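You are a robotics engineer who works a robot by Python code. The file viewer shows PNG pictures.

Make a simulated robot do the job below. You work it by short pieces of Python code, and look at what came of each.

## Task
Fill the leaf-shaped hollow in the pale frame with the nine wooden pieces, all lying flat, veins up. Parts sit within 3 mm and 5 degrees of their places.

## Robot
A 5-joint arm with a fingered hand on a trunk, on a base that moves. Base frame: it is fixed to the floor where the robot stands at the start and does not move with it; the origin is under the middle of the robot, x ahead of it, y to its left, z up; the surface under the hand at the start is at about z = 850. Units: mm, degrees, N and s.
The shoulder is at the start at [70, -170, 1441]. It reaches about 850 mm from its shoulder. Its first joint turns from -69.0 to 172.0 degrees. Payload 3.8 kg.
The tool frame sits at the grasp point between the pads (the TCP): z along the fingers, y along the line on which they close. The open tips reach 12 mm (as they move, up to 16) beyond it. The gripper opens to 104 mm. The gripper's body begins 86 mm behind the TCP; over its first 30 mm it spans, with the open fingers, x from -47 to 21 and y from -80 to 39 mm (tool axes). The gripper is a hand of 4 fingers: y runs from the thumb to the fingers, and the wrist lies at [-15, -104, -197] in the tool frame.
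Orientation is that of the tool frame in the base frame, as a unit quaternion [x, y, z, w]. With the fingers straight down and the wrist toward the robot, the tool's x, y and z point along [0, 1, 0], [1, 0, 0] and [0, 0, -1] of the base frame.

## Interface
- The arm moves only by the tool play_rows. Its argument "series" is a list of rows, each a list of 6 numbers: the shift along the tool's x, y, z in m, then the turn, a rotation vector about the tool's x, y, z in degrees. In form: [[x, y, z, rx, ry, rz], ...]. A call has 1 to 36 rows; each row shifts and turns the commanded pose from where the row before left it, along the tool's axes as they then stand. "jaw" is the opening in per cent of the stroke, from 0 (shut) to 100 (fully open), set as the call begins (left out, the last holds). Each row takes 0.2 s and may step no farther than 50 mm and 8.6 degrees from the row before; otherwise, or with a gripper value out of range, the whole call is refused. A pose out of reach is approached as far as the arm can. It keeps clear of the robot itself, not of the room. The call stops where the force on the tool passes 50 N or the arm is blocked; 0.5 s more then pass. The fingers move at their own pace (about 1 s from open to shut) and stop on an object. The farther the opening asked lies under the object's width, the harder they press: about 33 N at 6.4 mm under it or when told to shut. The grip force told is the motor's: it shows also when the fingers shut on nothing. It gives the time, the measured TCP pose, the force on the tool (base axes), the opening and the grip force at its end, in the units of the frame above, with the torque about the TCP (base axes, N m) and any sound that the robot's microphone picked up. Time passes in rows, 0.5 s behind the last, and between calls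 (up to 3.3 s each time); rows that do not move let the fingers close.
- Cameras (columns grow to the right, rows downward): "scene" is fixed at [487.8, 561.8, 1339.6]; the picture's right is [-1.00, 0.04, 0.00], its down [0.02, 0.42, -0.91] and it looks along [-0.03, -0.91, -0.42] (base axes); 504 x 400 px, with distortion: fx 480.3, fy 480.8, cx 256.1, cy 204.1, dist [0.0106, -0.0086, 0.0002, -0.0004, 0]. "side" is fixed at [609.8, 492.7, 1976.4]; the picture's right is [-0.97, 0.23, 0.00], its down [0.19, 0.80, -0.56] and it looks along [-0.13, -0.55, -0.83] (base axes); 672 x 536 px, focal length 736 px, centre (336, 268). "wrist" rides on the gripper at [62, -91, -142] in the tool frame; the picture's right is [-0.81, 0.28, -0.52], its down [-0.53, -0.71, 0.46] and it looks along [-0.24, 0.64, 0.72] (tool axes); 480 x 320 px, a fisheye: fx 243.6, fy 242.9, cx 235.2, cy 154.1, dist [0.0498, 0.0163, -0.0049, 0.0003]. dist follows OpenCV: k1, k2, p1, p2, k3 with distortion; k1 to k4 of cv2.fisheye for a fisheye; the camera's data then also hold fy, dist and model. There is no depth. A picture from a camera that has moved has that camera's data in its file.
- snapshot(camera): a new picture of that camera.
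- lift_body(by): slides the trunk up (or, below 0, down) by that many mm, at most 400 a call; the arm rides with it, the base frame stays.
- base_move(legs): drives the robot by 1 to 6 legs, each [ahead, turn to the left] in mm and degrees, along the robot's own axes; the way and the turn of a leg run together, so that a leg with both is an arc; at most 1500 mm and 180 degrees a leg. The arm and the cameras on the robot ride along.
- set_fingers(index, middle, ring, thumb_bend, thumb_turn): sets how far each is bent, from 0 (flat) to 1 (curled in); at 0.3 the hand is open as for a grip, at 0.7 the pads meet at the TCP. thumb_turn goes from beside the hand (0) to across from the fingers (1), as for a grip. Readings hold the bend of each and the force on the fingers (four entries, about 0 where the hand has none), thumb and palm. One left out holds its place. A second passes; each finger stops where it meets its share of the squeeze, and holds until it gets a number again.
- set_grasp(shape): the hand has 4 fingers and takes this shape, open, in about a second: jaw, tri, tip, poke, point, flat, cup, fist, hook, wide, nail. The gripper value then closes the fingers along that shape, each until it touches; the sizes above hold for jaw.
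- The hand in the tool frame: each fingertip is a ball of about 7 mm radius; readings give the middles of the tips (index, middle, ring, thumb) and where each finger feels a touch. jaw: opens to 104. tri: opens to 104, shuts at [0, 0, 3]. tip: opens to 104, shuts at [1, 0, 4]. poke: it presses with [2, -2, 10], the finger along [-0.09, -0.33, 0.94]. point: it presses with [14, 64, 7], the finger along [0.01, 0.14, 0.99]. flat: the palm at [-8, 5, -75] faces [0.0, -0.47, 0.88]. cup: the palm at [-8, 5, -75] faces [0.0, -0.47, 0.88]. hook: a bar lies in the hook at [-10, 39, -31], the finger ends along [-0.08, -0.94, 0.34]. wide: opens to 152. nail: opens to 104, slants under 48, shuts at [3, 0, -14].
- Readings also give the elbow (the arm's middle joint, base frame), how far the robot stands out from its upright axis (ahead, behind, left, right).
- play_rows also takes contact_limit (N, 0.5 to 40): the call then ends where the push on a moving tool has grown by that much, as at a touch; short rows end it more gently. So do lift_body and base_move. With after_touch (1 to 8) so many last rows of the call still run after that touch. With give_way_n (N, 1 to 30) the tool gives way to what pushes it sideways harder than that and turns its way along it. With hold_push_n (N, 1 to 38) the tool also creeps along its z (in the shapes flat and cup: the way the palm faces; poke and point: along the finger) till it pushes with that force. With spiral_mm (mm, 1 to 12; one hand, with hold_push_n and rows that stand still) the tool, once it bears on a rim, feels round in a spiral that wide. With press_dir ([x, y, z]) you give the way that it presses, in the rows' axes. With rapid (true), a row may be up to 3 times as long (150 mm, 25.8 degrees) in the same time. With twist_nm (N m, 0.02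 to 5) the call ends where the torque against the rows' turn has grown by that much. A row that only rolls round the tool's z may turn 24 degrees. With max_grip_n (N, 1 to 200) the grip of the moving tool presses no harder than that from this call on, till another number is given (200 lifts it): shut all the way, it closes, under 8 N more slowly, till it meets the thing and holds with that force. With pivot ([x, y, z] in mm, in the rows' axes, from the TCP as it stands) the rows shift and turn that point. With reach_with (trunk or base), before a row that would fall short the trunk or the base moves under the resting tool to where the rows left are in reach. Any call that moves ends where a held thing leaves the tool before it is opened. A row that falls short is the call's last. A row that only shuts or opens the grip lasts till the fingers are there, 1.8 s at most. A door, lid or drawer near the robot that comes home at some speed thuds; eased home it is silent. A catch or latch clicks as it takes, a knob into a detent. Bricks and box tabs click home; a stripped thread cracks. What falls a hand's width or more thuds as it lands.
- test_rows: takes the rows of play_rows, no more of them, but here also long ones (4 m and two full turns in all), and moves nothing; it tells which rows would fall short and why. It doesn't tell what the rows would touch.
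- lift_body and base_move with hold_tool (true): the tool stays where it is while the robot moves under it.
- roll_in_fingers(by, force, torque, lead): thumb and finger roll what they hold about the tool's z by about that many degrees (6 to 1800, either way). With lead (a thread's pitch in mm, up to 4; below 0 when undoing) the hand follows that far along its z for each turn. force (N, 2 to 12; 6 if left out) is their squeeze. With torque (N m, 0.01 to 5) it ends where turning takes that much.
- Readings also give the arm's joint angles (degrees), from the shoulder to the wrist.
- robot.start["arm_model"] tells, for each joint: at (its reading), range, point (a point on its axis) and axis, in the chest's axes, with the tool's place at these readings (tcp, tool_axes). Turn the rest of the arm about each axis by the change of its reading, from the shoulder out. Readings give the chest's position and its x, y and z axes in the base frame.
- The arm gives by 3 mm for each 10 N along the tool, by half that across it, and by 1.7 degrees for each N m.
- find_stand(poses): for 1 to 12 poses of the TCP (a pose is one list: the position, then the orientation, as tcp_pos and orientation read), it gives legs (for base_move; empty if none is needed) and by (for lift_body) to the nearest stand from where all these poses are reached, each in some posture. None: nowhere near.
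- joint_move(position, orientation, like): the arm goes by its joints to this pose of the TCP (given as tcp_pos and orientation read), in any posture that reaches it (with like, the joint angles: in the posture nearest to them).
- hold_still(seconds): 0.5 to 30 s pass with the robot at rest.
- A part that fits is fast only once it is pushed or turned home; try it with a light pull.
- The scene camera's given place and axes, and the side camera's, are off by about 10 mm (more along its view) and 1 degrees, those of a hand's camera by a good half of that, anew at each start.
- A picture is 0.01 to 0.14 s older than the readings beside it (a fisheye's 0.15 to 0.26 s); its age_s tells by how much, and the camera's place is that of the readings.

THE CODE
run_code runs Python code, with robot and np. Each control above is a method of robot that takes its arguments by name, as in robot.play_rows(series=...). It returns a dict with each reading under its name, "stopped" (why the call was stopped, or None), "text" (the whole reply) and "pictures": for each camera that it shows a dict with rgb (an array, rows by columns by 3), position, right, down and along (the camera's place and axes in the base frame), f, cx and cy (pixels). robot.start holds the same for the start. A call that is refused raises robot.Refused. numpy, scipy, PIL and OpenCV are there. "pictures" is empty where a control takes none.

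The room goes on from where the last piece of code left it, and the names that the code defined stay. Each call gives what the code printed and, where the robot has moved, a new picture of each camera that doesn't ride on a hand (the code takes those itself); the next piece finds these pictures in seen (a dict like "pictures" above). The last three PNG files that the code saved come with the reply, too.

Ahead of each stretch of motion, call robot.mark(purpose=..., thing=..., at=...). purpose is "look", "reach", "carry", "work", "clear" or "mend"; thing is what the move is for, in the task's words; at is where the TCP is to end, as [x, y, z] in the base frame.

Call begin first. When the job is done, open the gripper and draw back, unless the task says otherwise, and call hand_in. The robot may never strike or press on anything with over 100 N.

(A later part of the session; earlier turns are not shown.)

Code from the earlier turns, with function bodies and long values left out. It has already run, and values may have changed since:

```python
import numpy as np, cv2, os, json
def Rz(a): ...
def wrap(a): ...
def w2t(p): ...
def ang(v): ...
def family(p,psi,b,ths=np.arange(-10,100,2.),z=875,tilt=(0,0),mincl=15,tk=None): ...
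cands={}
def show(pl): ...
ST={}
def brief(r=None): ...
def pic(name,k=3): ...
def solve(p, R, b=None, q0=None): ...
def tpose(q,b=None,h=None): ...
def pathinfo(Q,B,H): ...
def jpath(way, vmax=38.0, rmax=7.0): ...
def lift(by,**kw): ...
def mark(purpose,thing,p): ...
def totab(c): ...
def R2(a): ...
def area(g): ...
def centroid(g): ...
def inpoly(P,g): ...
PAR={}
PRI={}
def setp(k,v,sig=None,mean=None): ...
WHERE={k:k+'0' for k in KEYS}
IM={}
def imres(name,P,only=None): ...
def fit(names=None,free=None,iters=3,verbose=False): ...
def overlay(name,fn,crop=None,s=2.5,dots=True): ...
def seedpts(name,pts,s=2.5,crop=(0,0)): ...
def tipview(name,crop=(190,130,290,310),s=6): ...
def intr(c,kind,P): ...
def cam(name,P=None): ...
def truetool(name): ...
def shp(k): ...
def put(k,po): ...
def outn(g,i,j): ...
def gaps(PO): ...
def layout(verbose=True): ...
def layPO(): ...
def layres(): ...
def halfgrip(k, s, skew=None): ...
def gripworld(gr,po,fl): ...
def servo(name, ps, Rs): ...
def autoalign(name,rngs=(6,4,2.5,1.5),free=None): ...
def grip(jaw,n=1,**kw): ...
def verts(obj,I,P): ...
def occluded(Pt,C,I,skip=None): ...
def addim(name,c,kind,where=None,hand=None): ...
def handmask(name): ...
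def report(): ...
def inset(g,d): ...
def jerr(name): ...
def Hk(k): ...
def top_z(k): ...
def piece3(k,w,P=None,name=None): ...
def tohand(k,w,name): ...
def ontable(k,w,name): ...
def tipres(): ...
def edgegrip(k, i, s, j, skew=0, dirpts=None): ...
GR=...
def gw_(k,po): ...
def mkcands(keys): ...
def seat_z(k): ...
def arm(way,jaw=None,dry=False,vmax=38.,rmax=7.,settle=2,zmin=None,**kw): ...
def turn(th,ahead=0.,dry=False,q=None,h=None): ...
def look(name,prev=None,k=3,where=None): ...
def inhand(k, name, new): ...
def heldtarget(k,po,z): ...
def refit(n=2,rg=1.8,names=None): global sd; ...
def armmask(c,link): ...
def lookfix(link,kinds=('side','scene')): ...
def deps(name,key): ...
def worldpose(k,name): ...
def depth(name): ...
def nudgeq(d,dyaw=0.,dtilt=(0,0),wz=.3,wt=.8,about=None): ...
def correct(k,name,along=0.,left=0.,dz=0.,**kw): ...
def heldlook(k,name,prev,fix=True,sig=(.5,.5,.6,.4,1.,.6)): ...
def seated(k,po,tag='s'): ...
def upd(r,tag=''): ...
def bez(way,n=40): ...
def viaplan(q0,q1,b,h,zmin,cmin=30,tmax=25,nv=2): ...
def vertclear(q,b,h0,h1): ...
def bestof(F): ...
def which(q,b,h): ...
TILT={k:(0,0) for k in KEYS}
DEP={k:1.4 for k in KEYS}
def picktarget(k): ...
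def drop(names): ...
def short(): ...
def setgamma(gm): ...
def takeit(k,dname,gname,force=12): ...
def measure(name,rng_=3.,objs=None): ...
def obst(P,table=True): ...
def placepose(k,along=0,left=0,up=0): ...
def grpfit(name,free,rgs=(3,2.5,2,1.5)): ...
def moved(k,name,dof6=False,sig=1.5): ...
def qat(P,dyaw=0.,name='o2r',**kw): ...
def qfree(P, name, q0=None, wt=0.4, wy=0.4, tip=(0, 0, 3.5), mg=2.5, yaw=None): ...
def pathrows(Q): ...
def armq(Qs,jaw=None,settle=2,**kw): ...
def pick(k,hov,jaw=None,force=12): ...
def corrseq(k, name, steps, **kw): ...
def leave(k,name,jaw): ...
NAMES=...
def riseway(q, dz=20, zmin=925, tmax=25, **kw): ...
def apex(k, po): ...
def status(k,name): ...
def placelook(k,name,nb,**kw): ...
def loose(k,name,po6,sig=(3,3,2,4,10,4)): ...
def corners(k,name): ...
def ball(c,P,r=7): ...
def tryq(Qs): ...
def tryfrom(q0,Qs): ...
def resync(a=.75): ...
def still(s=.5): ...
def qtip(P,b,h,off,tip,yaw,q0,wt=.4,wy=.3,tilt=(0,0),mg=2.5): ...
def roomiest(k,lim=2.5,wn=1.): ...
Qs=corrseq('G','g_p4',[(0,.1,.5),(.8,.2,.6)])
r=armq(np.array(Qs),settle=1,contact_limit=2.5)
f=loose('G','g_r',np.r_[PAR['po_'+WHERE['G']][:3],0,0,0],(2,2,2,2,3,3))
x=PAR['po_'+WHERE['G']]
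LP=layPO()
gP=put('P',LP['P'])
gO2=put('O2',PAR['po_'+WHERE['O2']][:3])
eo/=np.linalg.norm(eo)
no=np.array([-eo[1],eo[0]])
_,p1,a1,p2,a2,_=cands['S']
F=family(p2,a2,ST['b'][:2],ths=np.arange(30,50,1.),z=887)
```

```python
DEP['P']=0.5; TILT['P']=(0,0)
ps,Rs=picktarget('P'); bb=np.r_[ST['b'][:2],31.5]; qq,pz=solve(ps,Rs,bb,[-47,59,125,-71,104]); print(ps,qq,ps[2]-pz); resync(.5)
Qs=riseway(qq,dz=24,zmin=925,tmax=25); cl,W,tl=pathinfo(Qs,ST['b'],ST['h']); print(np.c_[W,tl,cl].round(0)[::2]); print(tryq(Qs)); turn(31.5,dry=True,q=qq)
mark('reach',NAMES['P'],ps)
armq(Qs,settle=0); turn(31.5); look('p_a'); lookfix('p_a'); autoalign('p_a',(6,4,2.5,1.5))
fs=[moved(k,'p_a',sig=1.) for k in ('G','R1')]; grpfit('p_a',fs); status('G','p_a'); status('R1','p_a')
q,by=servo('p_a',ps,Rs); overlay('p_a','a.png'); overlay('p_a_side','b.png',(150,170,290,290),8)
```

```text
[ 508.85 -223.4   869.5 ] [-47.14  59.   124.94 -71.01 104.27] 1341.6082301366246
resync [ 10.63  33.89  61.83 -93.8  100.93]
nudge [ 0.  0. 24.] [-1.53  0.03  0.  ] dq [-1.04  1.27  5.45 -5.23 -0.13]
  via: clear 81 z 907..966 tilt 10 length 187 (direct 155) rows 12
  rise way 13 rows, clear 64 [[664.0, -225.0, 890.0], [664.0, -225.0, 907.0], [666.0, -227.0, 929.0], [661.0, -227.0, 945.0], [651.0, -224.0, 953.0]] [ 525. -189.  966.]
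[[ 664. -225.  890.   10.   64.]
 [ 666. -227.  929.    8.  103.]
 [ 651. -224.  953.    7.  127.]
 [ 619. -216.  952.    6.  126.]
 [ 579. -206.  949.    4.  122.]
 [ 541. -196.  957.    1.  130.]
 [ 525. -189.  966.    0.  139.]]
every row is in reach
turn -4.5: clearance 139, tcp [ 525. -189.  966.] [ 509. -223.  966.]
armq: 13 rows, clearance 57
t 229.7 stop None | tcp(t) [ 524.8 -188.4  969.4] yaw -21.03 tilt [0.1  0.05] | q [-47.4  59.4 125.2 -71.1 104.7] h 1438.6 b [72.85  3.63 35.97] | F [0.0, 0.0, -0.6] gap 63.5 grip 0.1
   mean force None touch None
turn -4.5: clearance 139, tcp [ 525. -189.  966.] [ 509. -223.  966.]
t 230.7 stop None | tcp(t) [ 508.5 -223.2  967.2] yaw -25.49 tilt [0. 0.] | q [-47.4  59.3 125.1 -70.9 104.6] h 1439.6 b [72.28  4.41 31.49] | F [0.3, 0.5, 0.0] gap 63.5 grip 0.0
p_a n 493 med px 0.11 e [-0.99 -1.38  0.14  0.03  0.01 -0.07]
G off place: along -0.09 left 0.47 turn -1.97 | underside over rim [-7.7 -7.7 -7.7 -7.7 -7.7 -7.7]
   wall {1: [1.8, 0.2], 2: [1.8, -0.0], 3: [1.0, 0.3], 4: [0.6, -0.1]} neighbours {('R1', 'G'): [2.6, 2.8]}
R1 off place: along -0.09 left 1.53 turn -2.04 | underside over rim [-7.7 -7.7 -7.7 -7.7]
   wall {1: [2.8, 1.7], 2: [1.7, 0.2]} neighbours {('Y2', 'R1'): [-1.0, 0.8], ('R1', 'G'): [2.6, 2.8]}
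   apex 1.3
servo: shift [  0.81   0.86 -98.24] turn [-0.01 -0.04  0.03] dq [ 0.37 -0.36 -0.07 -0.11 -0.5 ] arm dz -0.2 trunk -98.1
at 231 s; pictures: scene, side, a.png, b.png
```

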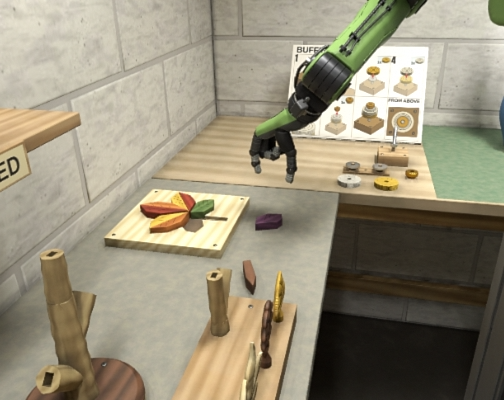

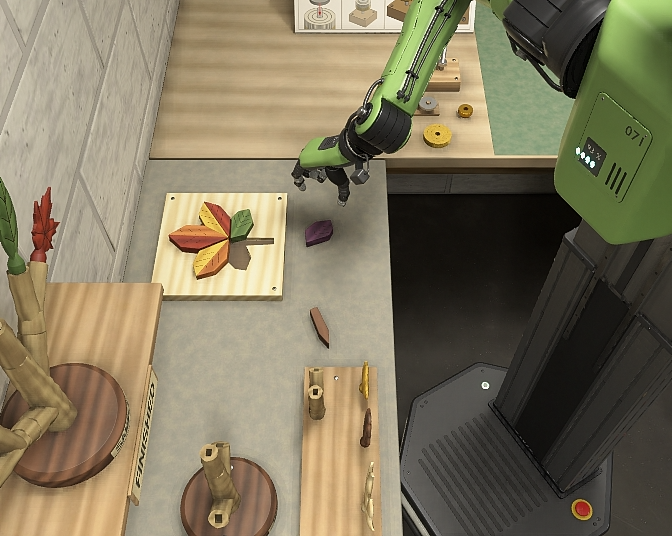

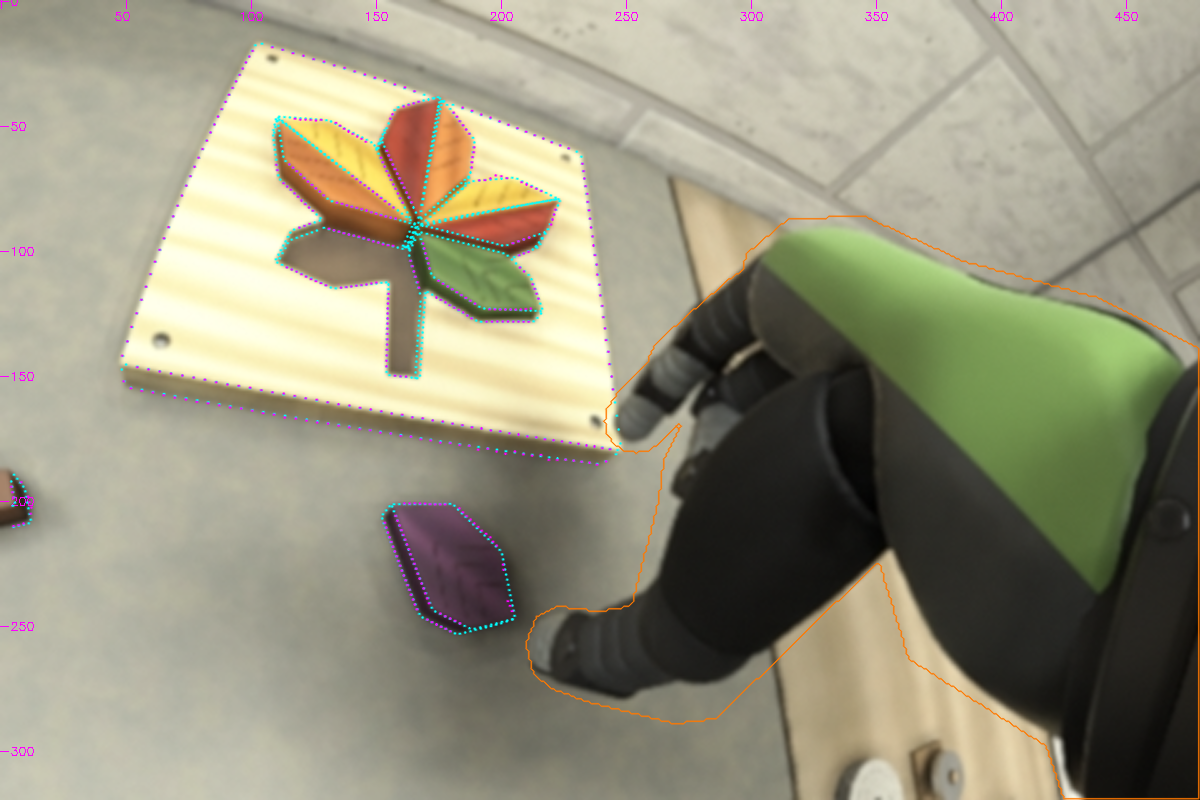

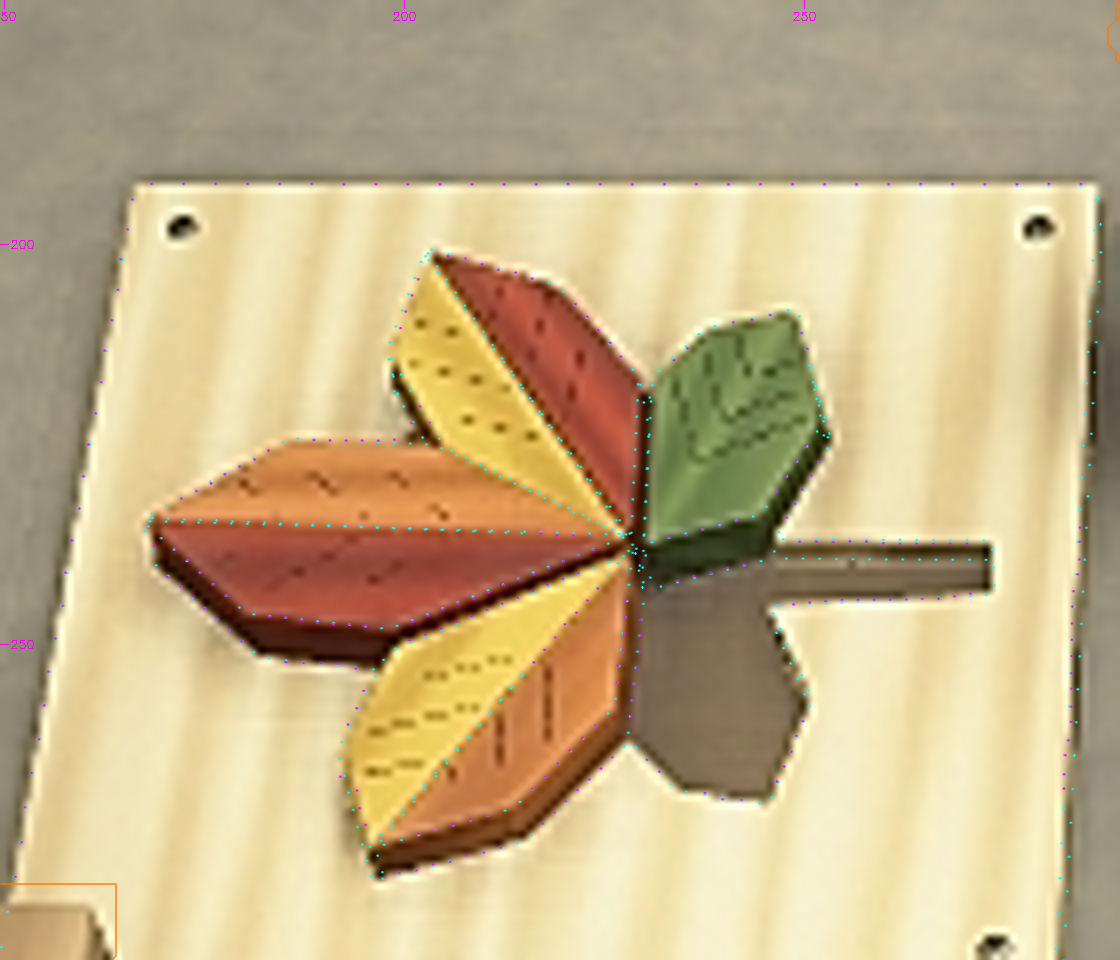

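```python
lift(-97.); still(); look('p_d'); autoalign('p_d',(4,2.5,1.5))
gi=[n for n in IM if 'P' in IM[n].get('obs',{}) and IM[n]['where']['P']=='P0']; s0=shp('P').copy()
for it in range(2):
    for n_ in ('p_a','p_d'): measure(n_,1.8)
    s_=fit(gi,['sh_P','H_P','po_P0','e_p_a','e_p_d'],iters=2)
print(Hk('P'),(shp('P')-s0).round(2).tolist(),PAR['po_P0'],PAR['e_p_d'])
GR['P']=(edgegrip('P',4,6.5,1,skew=7),180); ps,Rs=picktarget('P')
overlay('p_d','a.png',(150,130,330,290),6); p,R=truetool('p_d'); print('miss',((p-ps)@R).round(2),'DEP',p[2]-top_z('P'),w2t(ST['p']),ST['r']['fingertips'],'yaw',ang(R[:,1])-ang(Rs[:,1]))
```

```text
t 232.4 stop None | tcp(t) [ 507.9 -223.7  872.1] yaw -25.49 tilt [ 0.15 -0.06] | q [-47.2  59.  124.8 -70.7 104.3] h 1342.6 b [72.45  4.2  31.5 ] | F [-0.5, -0.7, -0.9] gap 63.5 grip 0.1
t 232.9 stop None | tcp(t) [ 508.2 -223.5  871.7] yaw -25.49 tilt [ 0.15 -0.06] | q [-47.1  58.8 124.8 -70.8 104. ] h 1342.6 b [72.62  4.06 31.5 ] | F [0.5, 0.9, 0.3] gap 63.5 grip 0.0
p_d n 571 med px 0.11 e [ 0.75  0.21 -0.81 -0.07  0.01  0.  ]
17.612865888152328 [[-0.18, -0.02], [0.1, 0.02], [0.03, 0.03], [0.05, 0.02], [0.04, 0.03], [-0.04, -0.03]] [ 515.72 -215.45 -130.79    0.      0.      0.  ] [ 0.75  0.23 -0.78 -0.08  0.01 -0.  ]
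miss [ 0.6   0.26 -1.55] DEP 2.043830176704091 [ 508.24 -223.45  871.7 ] [[0.1, 37.9, 3.1], [-9.2, -3.8, -46.9], [-24.4, -6.2, -54.6], [-0.2, -40.4, 3.2]] yaw 0.12457997905816498
at 233 s; pictures: scene, side, a.png
```

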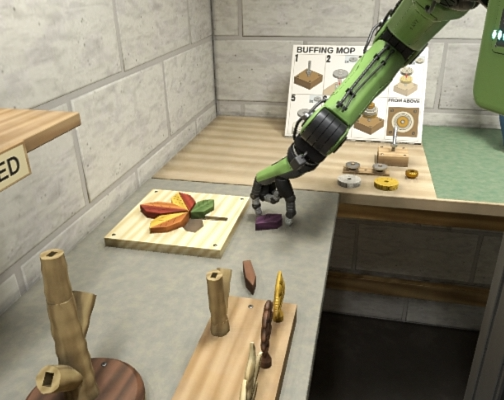

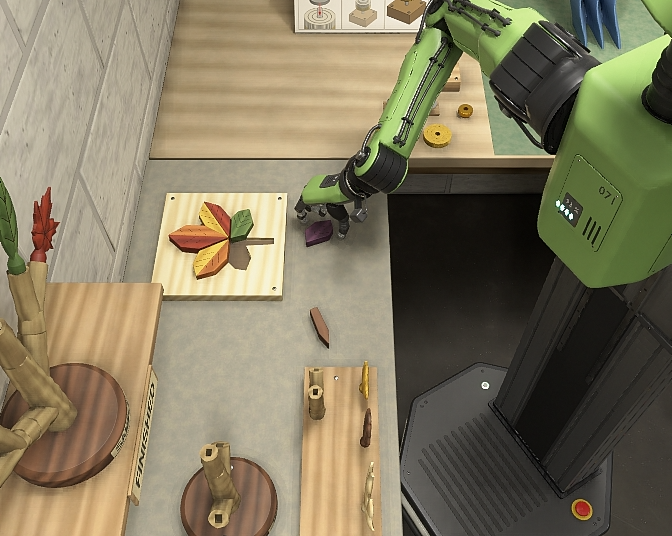

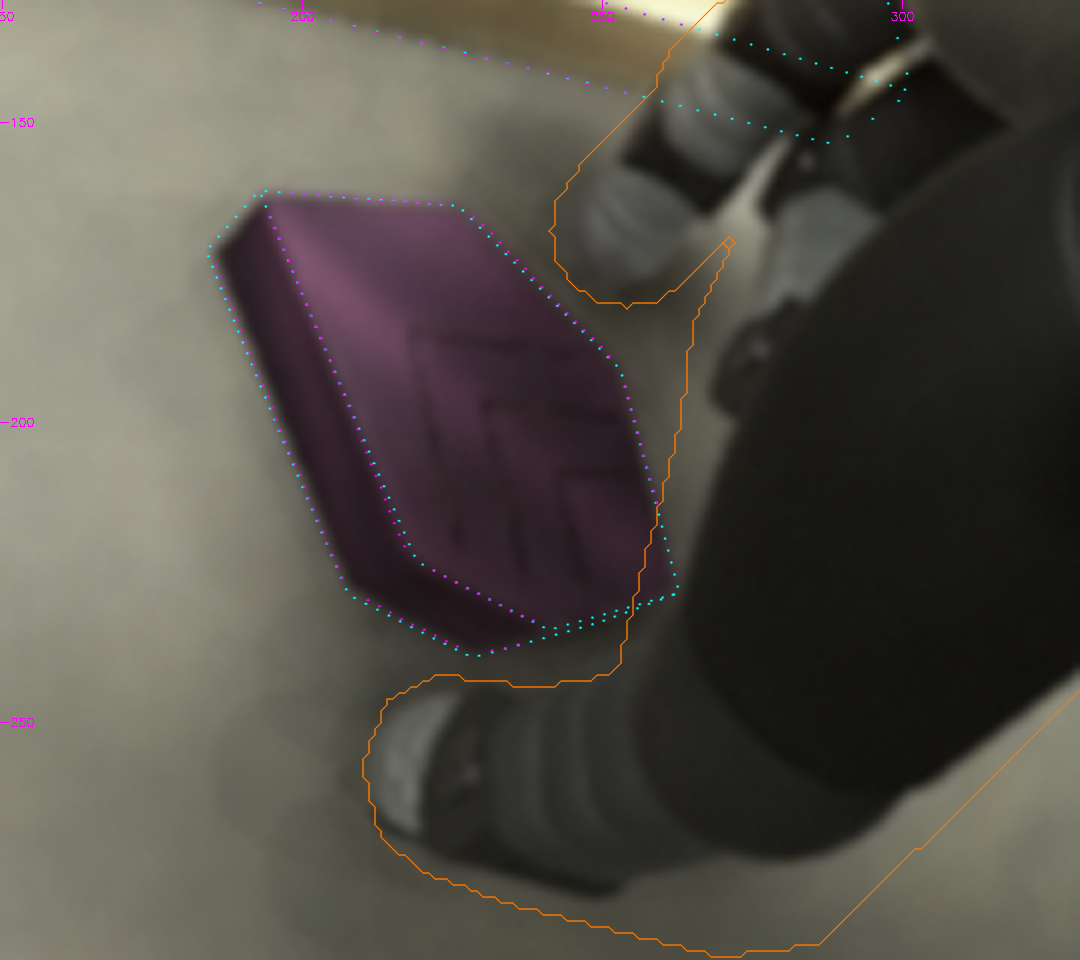

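```python
q=nudgeq(ps-p+[0,0,-.1],wz=1,wt=.5); armq([q],settle=2)
look('p_e'); autoalign('p_e',(3,2,1.5)); p,R=truetool('p_e'); print('miss',((p-ps)@R).round(2),'DEP',p[2]-top_z('P'))
assert p[2]-top_z('P')<1.5
takeit('P','p_e','p_g'); overlay('p_g','a.png',(150,130,330,290),6)
```

```text
nudge [-0.49 -0.43 -1.64] [ 0.03  0.13 -0.  ] dq [ 0.08 -0.32 -0.27  0.24 -0.32]
armq: 3 rows, clearance 42
t 234.4 stop None | tcp(t) [ 508.1 -224.4  869.3] yaw -25.39 tilt [ 0.26 -0.01] | q [-47.2  58.6 124.6 -70.5 103.9] h 1342.6 b [72.74  3.94 31.51] | F [1.2, 0.6, 0.0] gap 63.5 grip 0.0
   mean force [-0.05, 0.03, 0.2] touch None
p_e n 564 med px 0.11 e [ 0.81  1.01  0.05 -0.06  0.03 -0.04]
miss [ 0.44 -0.57  0.01] DEP 0.4890508520883259
t 236.3 stop None | tcp(t) [ 508.3 -224.7  869.2] yaw -25.39 tilt [ 0.26 -0.01] | q [-47.2  58.7 124.5 -70.5 104. ] h 1342.6 b [72.82  3.88 31.51] | F [0.5, 0.0, 0.4] gap 33.5 grip 11.3
   tips [-0.1, 20.7, 3.7] [0.0, -26.2, 2.9] [9.3, 0.0, 0.0, 0.0, 9.8, 0.0] {'touch': [[0.9, 17.6, 3.2], None, None, [0.5, -21.8, 3.0]]}
in hand [   0.45   11.01 -107.74   -0.48    0.24    0.27] [0.14 0.16 0.48 0.16 0.21 0.15] e [ 0.23  0.48  0.15 -0.07  0.09  0.01]
at 236 s; pictures: scene, side, a.png
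```

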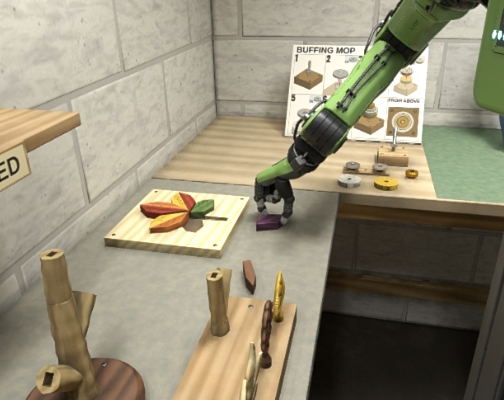

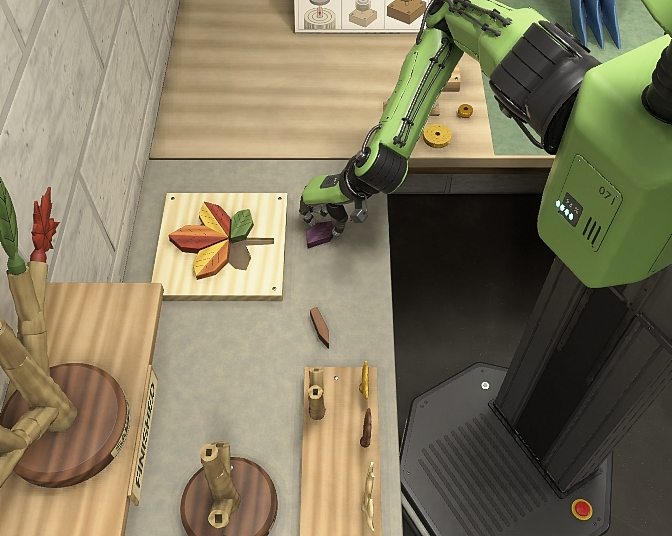

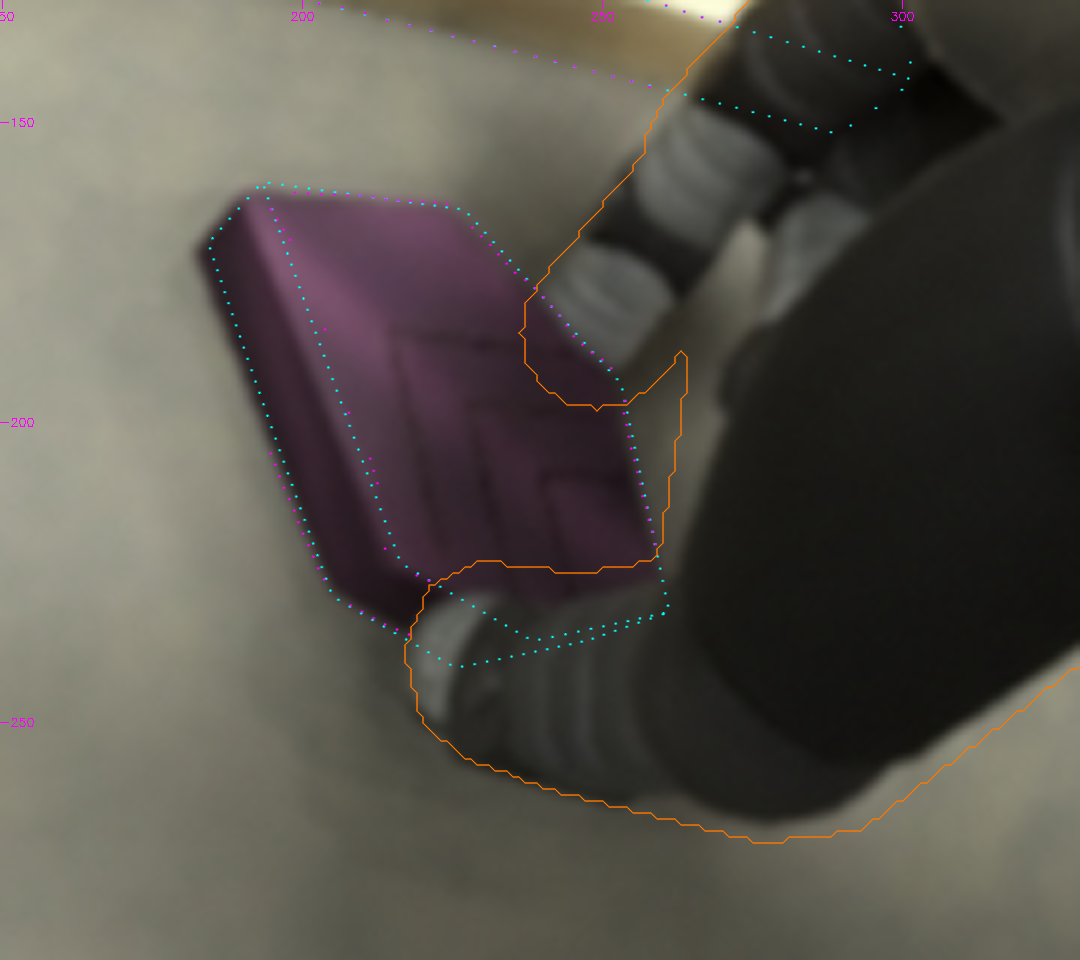

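```python
x=PAR['po_Ph']; x[:3]=[-1.8,12.,-105.]
for rg in(3,3,2.5,2,1.5,1.5):
    measure('p_g',rg); s_=fit(['p_g'],['e_p_g','po_Ph'])
print(PAR['po_Ph'],s_['po_Ph'],PAR['e_p_g']); overlay('p_g','a.png',(150,130,330,290),6)
resync()
xr=roomiest('P'); pp,Rp=placepose('P',along=-1.2,left=0,up=0); qP,pz=solve(pp,Rp,None,[40,22,22,-98,152]); hP=pp[2]-pz; print(pp,ang(Rp[:,1]),qP,'trunk at seat',hP)
hH=min(hP+31,1480)
way=viaplan(ST['q'],qP,ST['b'],hH,pp[2]+40,tmax=35,nv=3); Q=jpath([ST['q']]+way); cl,W,tl=pathinfo(Q,ST['b'],hH); print(np.c_[Q,W,tl,cl].round(0)[::2])
```

```text
[   0.15   12.08 -105.32   -0.29    0.91   -0.09] [0.13 0.08 0.22 0.15 0.18 0.15] [ 0.33  0.41 -0.03 -0.03  0.05  0.03]
resync [-47.16  58.69 124.54 -70.57 103.99]
P roomiest [-2.55 -0.29  0.23] gaps [1.4 1.2 2.4 2.5 2.6 2.5 1.3 1.2 2.3 1.5]
[ 652.64 -143.72  881.42] -139.64309305717302 [ 40.34  21.71  19.75 -94.87 151.96] trunk at seat 1453.2124795613054
  via: clear 70 z 908..1006 tilt 13 length 236 (direct 192) rows 20
[[ -47.   59.  125.  -71.  104.  508. -224. 1006.    0.  178.]
 [ -43.   55.  122.  -73.  106.  521. -225. 1001.    2.  174.]
 [ -35.   48.  117.  -77.  110.  545. -224.  988.    7.  159.]
 [ -27.   42.  110.  -81.  114.  567. -221.  969.   11.  138.]
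 [ -18.   37.  101.  -85.  119.  589. -216.  950.   13.  117.]
 [  -8.   32.   91.  -90.  124.  612. -209.  932.   13.  100.]
 [   3.   29.   78.  -96.  129.  633. -201.  923.   11.   91.]
 [  15.   27.   64. -101.  135.  650. -189.  923.    7.   93.]
 [  27.   25.   47. -104.  141.  660. -172.  929.    3.   80.]
 [  37.   23.   29. -100.  148.  659. -154.  924.    0.   71.]
 [  40.   22.   20.  -95.  152.  653. -144.  908.    1.   78.]]
at 236 s; pictures: a.png
```

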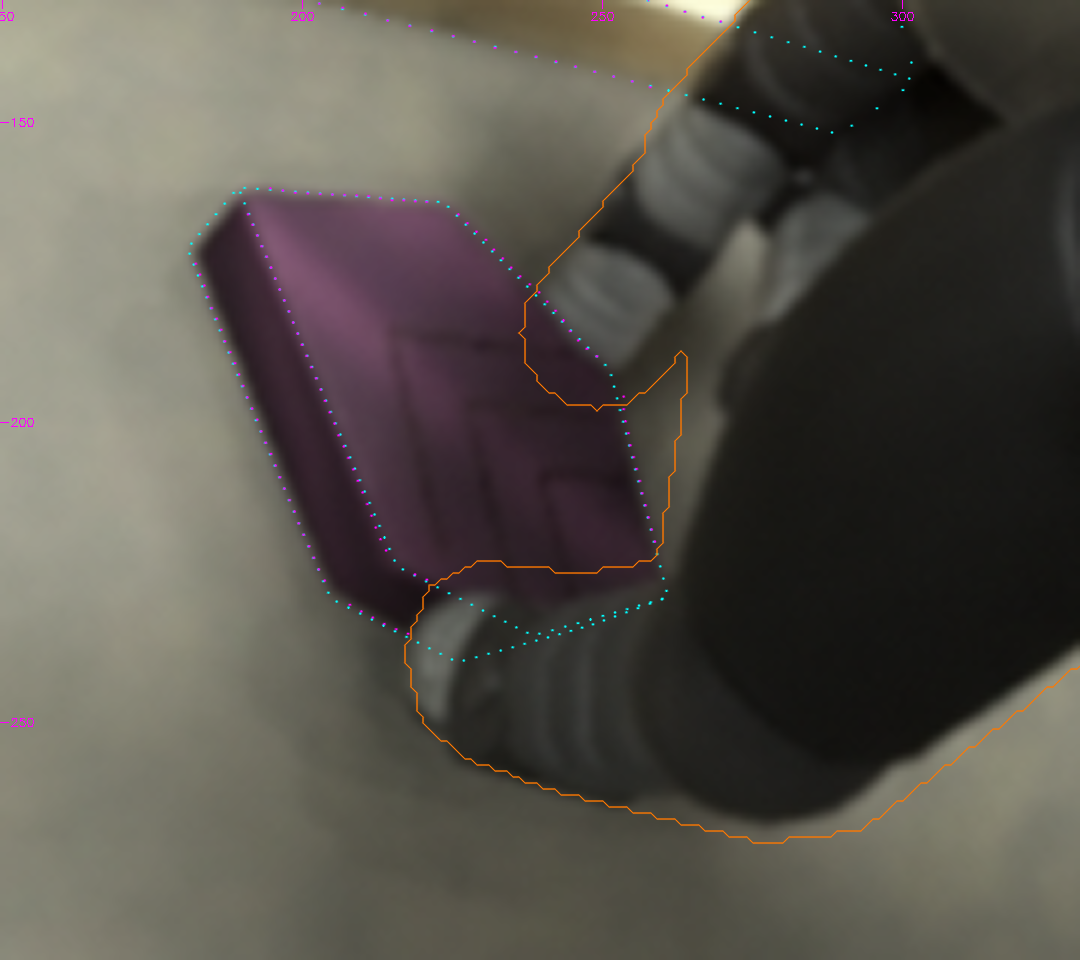

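```python
pp,Rp=placepose('P',along=-1.8,left=-.2,up=0); qP,pz=solve(pp,Rp,None,qP); hP=pp[2]-pz; hH=min(hP+29,1482)
mark('carry',NAMES['P'],pp)
lift(hH-ST['h']); assert ST['r']['grasp_force']>5 and ST['r']['finger_gap']>28
resync(); way=viaplan(ST['q'],qP,ST['b'],ST['h'],pp[2]+42,tmax=35,nv=3); arm(way,settle=3,zmin=pp[2]+22)
placelook('P','p_p1',['O2','G']); corners('P','p_p1')
overlay('p_p1','a.png'); overlay('p_p1_side','b.png',(150,170,290,290),8); overlay('p_p1_scene','c.png',(120,160,240,250),9)
```

```text
t 238.4 stop None | tcp(t) [ 508.4 -224.3 1007. ] yaw -25.39 tilt [ 0.15 -0.05] | q [-47.6  59.3 124.8 -70.6 104.7] h 1481.6 b [72.82  3.88 31.51] | F [-0.2, -0.2, 0.3] gap 33.1 grip 11.7
resync [-47.49  59.15 124.74 -70.59 104.52]
  via: clear 70 z 910..1008 tilt 13 length 237 (direct 193) rows 20
arm: 20 rows, clearance 70, tcp z 910..1008, tilt max 13, end [ 653.1 -144.2  910.3]
t 243.1 stop None | tcp(t) [ 653.3 -143.3  910.6] yaw -139.55 tilt [0.81 0.44] | q [ 39.7  21.8  21.3 -95.7 152. ] h 1481.6 b [72.83  3.9  31.51] | F [0.3, 1.1, -1.0] gap 33.2 grip 12.5
   q err [-0.68  0.02  1.55 -0.79  0.1 ]
p_p1 n 518 med px 0.15 e [-0.59 -1.19 -0.03  0.14  0.07  0.02]
in hand [   0.7    12.77 -106.3    -0.34    0.56    0.47] sd [0.2  0.15 0.32 0.21 0.36 0.37]
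P off place: along -2.80 left -0.19 turn -0.85 | underside over rim [22.4 22.1 21.8 21.7 21.9 22.1]
   wall {1: [1.0, 1.3], 2: [2.5, 3.1], 3: [2.5, 2.8], 4: [1.2, 1.4]} neighbours {('O2', 'P'): [2.9, 1.2]}
--
O2 off place: along 0.61 left -1.02 turn 2.02 | underside over rim [-7.7 -7.7 -7.7 -7.7]
   wall {1: [2.2, 1.0], 2: [0.8, -0.1]} neighbours {('Y1', 'O2'): [-0.9, 1.9]}
   apex 2.5
G off place: along -0.44 left 0.98 turn -2.39 | underside over rim [-7.7 -7.7 -7.7 -7.7 -7.7 -7.7]
   wall {1: [2.5, 0.7], 2: [2.4, 0.4], 3: [1.2, 0.3], 4: [0.3, -0.5]} neighbours {('R1', 'G'): [1.7, 2.3]}
P off place: along -2.67 left -0.20 turn -0.78 | underside over rim [22.4 22.1 21.8 21.7 21.9 22.1]
   wall {1: [1.0, 1.3], 2: [2.4, 3.0], 3: [2.4, 2.7], 4: [1.2, 1.4]} neighbours {('O2', 'P'): [3.3, 1.3]}
P top (along,left,z) [[-2.5, 0.4, 40.0], [-2.3, 0.1, 39.7], [-2.3, -0.3, 39.4], [-2.5, -0.6, 39.3], [-2.8, -0.4, 39.5], [-2.8, -0.2, 39.7]] 
   bottom [[-2.7, 0.3, 22.4], [-2.5, 0.0, 22.1], [-2.5, -0.4, 21.8], [-2.7, -0.7, 21.7], [-2.9, -0.5, 21.9], [-3.0, -0.3, 22.1]]
at 243 s; pictures: scene, side, a.png, b.png, c.png
```

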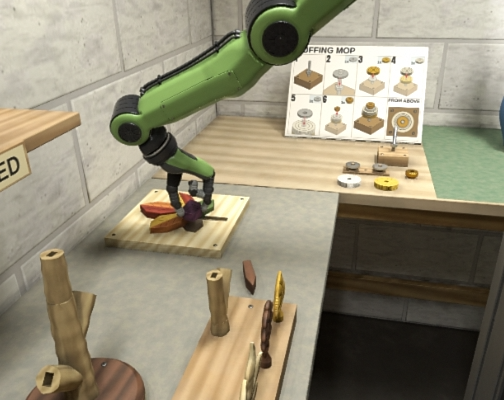

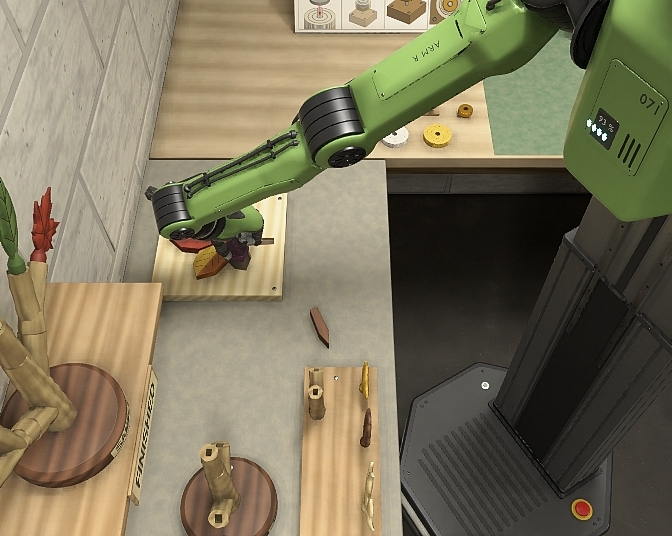

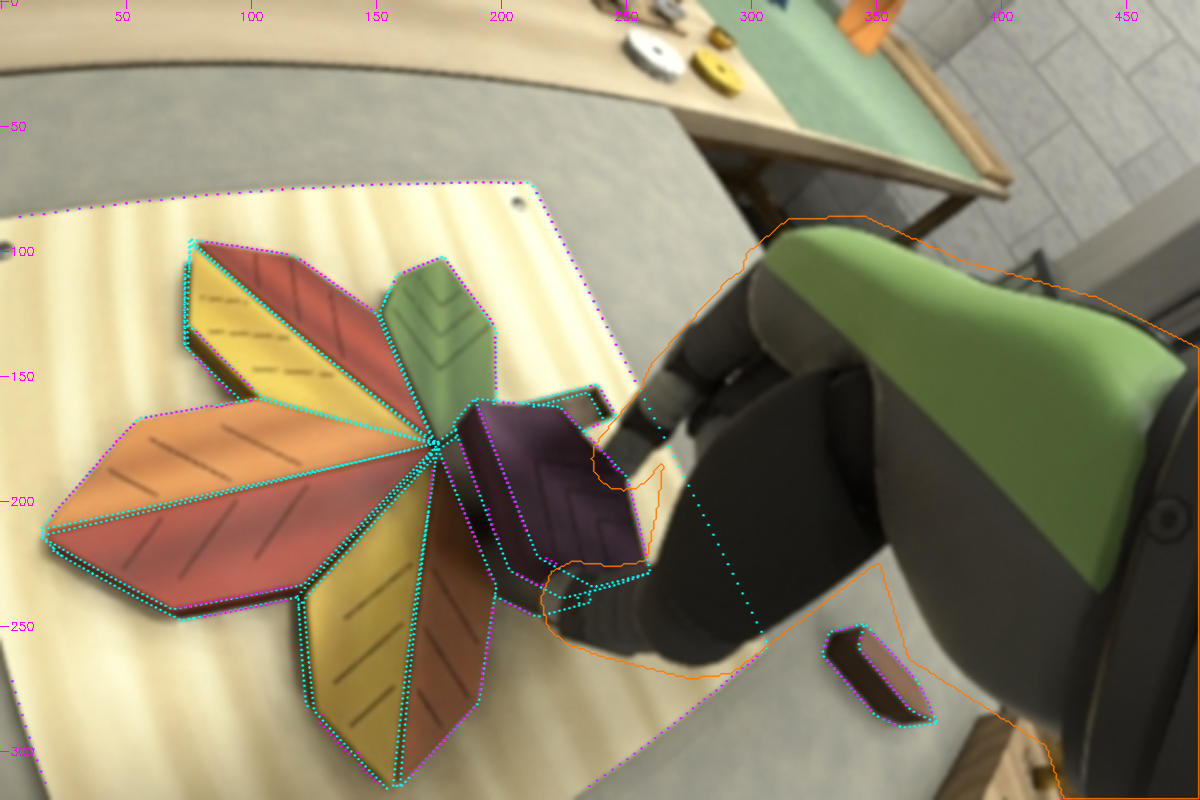

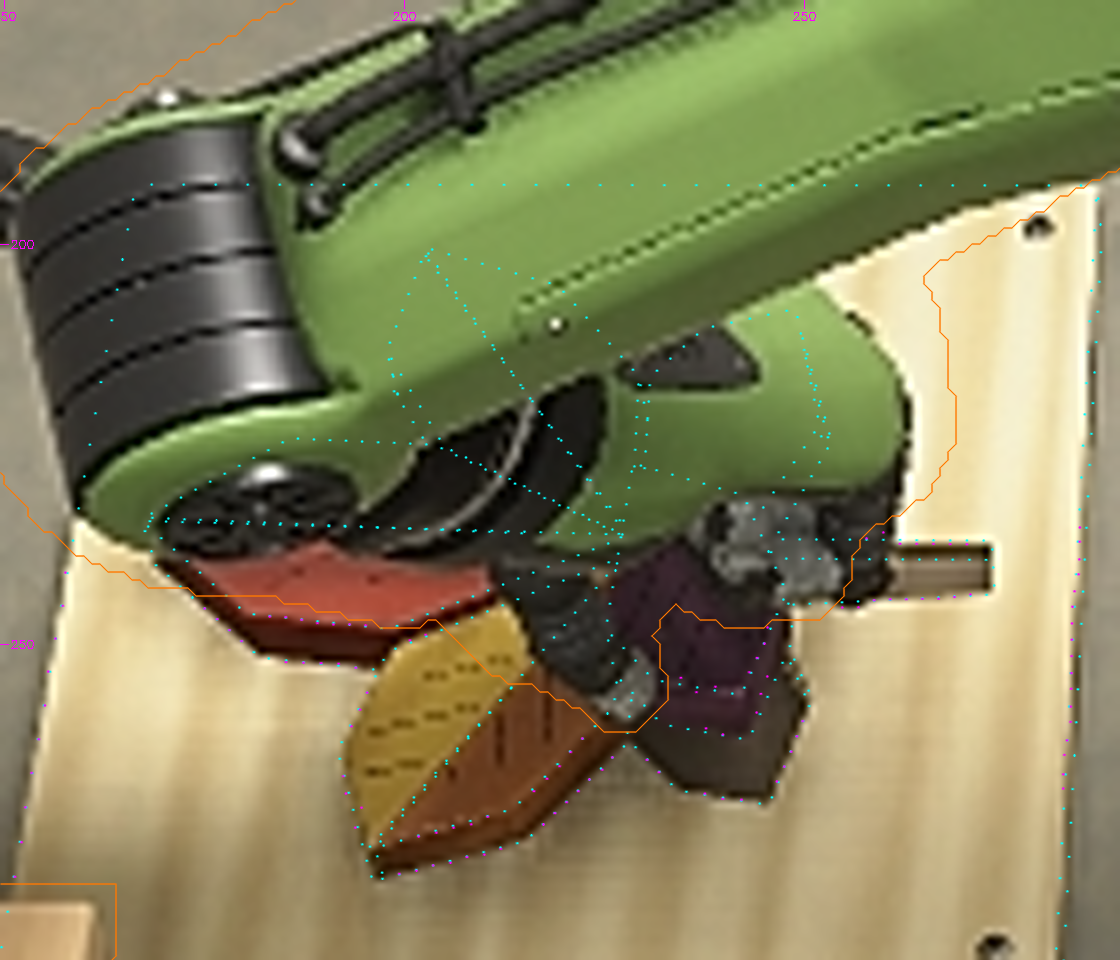

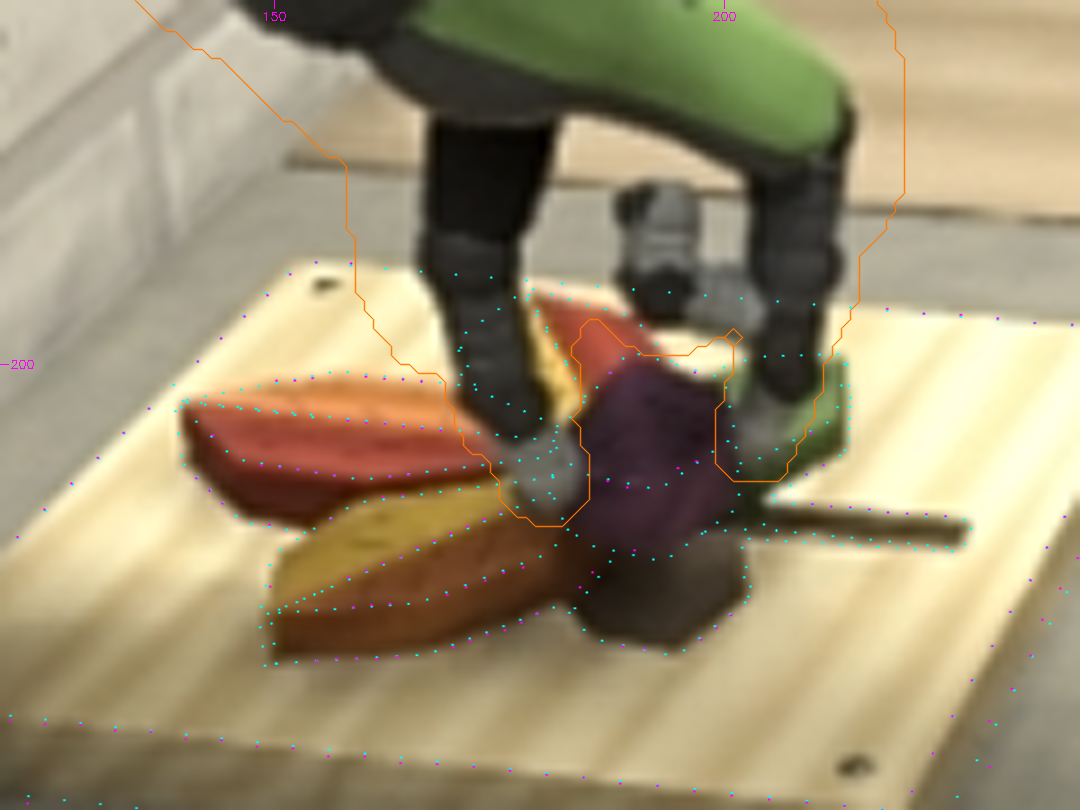

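```python
q=correct('P','p_p1',along=-1.5,left=-.1,dz=0,wz=.3); dzq=tpose(q)[0][2]-tpose(ST['q'])[0][2]
armq([q],settle=0)
lift(-18.8-dzq,contact_limit=3); still(); print(ST['r']['touch'])
placelook('P','p_p2',['O2']); corners('P','p_p2')
overlay('p_p2','a.png',(130,120,310,290),6); overlay('p_p2_side','b.png',(190,200,290,290),10); overlay('p_p2_scene','c.png',(150,180,230,250),13)
```

```text
nudge [-0.72  0.91 -0.  ] [-0.02  0.02  0.78] dq [-1.28 -0.13  2.58 -1.19 -0.38]
armq: 1 rows, clearance 78
t 243.8 stop None | tcp(t) [ 652.8 -141.6  910.5] yaw -138.88 tilt [0.81 0.44] | q [ 38.9  21.6  22.9 -96.4 151.8] h 1481.6 b [72.82  3.89 31.51] | F [-0.9, -0.5, 0.4] gap 32.9 grip 11.9
   mean force None touch [[3.2, 18.2, 4.1], None, None, [1.7, -21.0, 2.8]]
t 245.4 stop None | tcp(t) [ 652.3 -142.9  891.2] yaw -138.98 tilt [0.91 0.38] | q [ 39.2  21.6  22.1 -95.8 151.7] h 1462.6 b [72.85  4.07 31.51] | F [0.2, 1.3, 0.7] gap 32.9 grip 12.3
t 245.9 stop None | tcp(t) [ 652.4 -142.7  891.3] yaw -138.98 tilt [1.01 0.32] | q [ 39.2  21.6  22.  -95.7 151.7] h 1462.6 b [72.86  4.22 31.51] | F [0.2, 0.8, -0.2] gap 32.9 grip 12.2
[[1.7, 17.8, 3.9], None, None, [0.0, -20.7, 3.6]]
p_p2 n 574 med px 0.17 e [-0.6  -0.54  0.55  0.17 -0.08  0.01]
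in hand [   0.36   11.94 -105.13   -0.5     0.82   -0.35] sd [0.23 0.13 0.33 0.28 0.35 0.4 ]
P off place: along -0.41 left -0.47 turn 0.89 | underside over rim [2.6 2.6 2.7 3.  3.1 3. ]
   wall {1: [1.8, 1.2], 2: [1.3, 1.0], 3: [1.0, 0.6], 4: [0.7, 0.4]} neighbours {('O2', 'P'): [3.0, 2.4]}
--
O2 off place: along 0.87 left -1.20 turn 1.90 | underside over rim [-7.7 -7.7 -7.7 -7.7]
   wall {1: [2.3, 1.2], 2: [0.7, -0.1]} neighbours {('Y1', 'O2'): [-1.0, 1.6]}
   apex 2.1
P off place: along -0.44 left -0.54 turn 0.87 | underside over rim [2.6 2.6 2.7 3.  3.1 3. ]
   wall {1: [1.8, 1.3], 2: [1.3, 1.1], 3: [0.9, 0.6], 4: [0.7, 0.4]} neighbours {('O2', 'P'): [3.1, 2.6]}
P top (along,left,z) [[-0.5, -1.0, 20.2], [-0.8, -0.7, 20.2], [-0.8, -0.3, 20.4], [-0.5, 0.1, 20.6], [-0.3, -0.1, 20.7], [-0.2, -0.4, 20.6]] 
   bottom [[-0.4, -1.1, 2.6], [-0.7, -0.9, 2.6], [-0.7, -0.4, 2.7], [-0.4, -0.1, 3.0], [-0.2, -0.2, 3.1], [-0.1, -0.5, 3.0]]
at 246 s; pictures: scene, side, a.png, b.png, c.png
```

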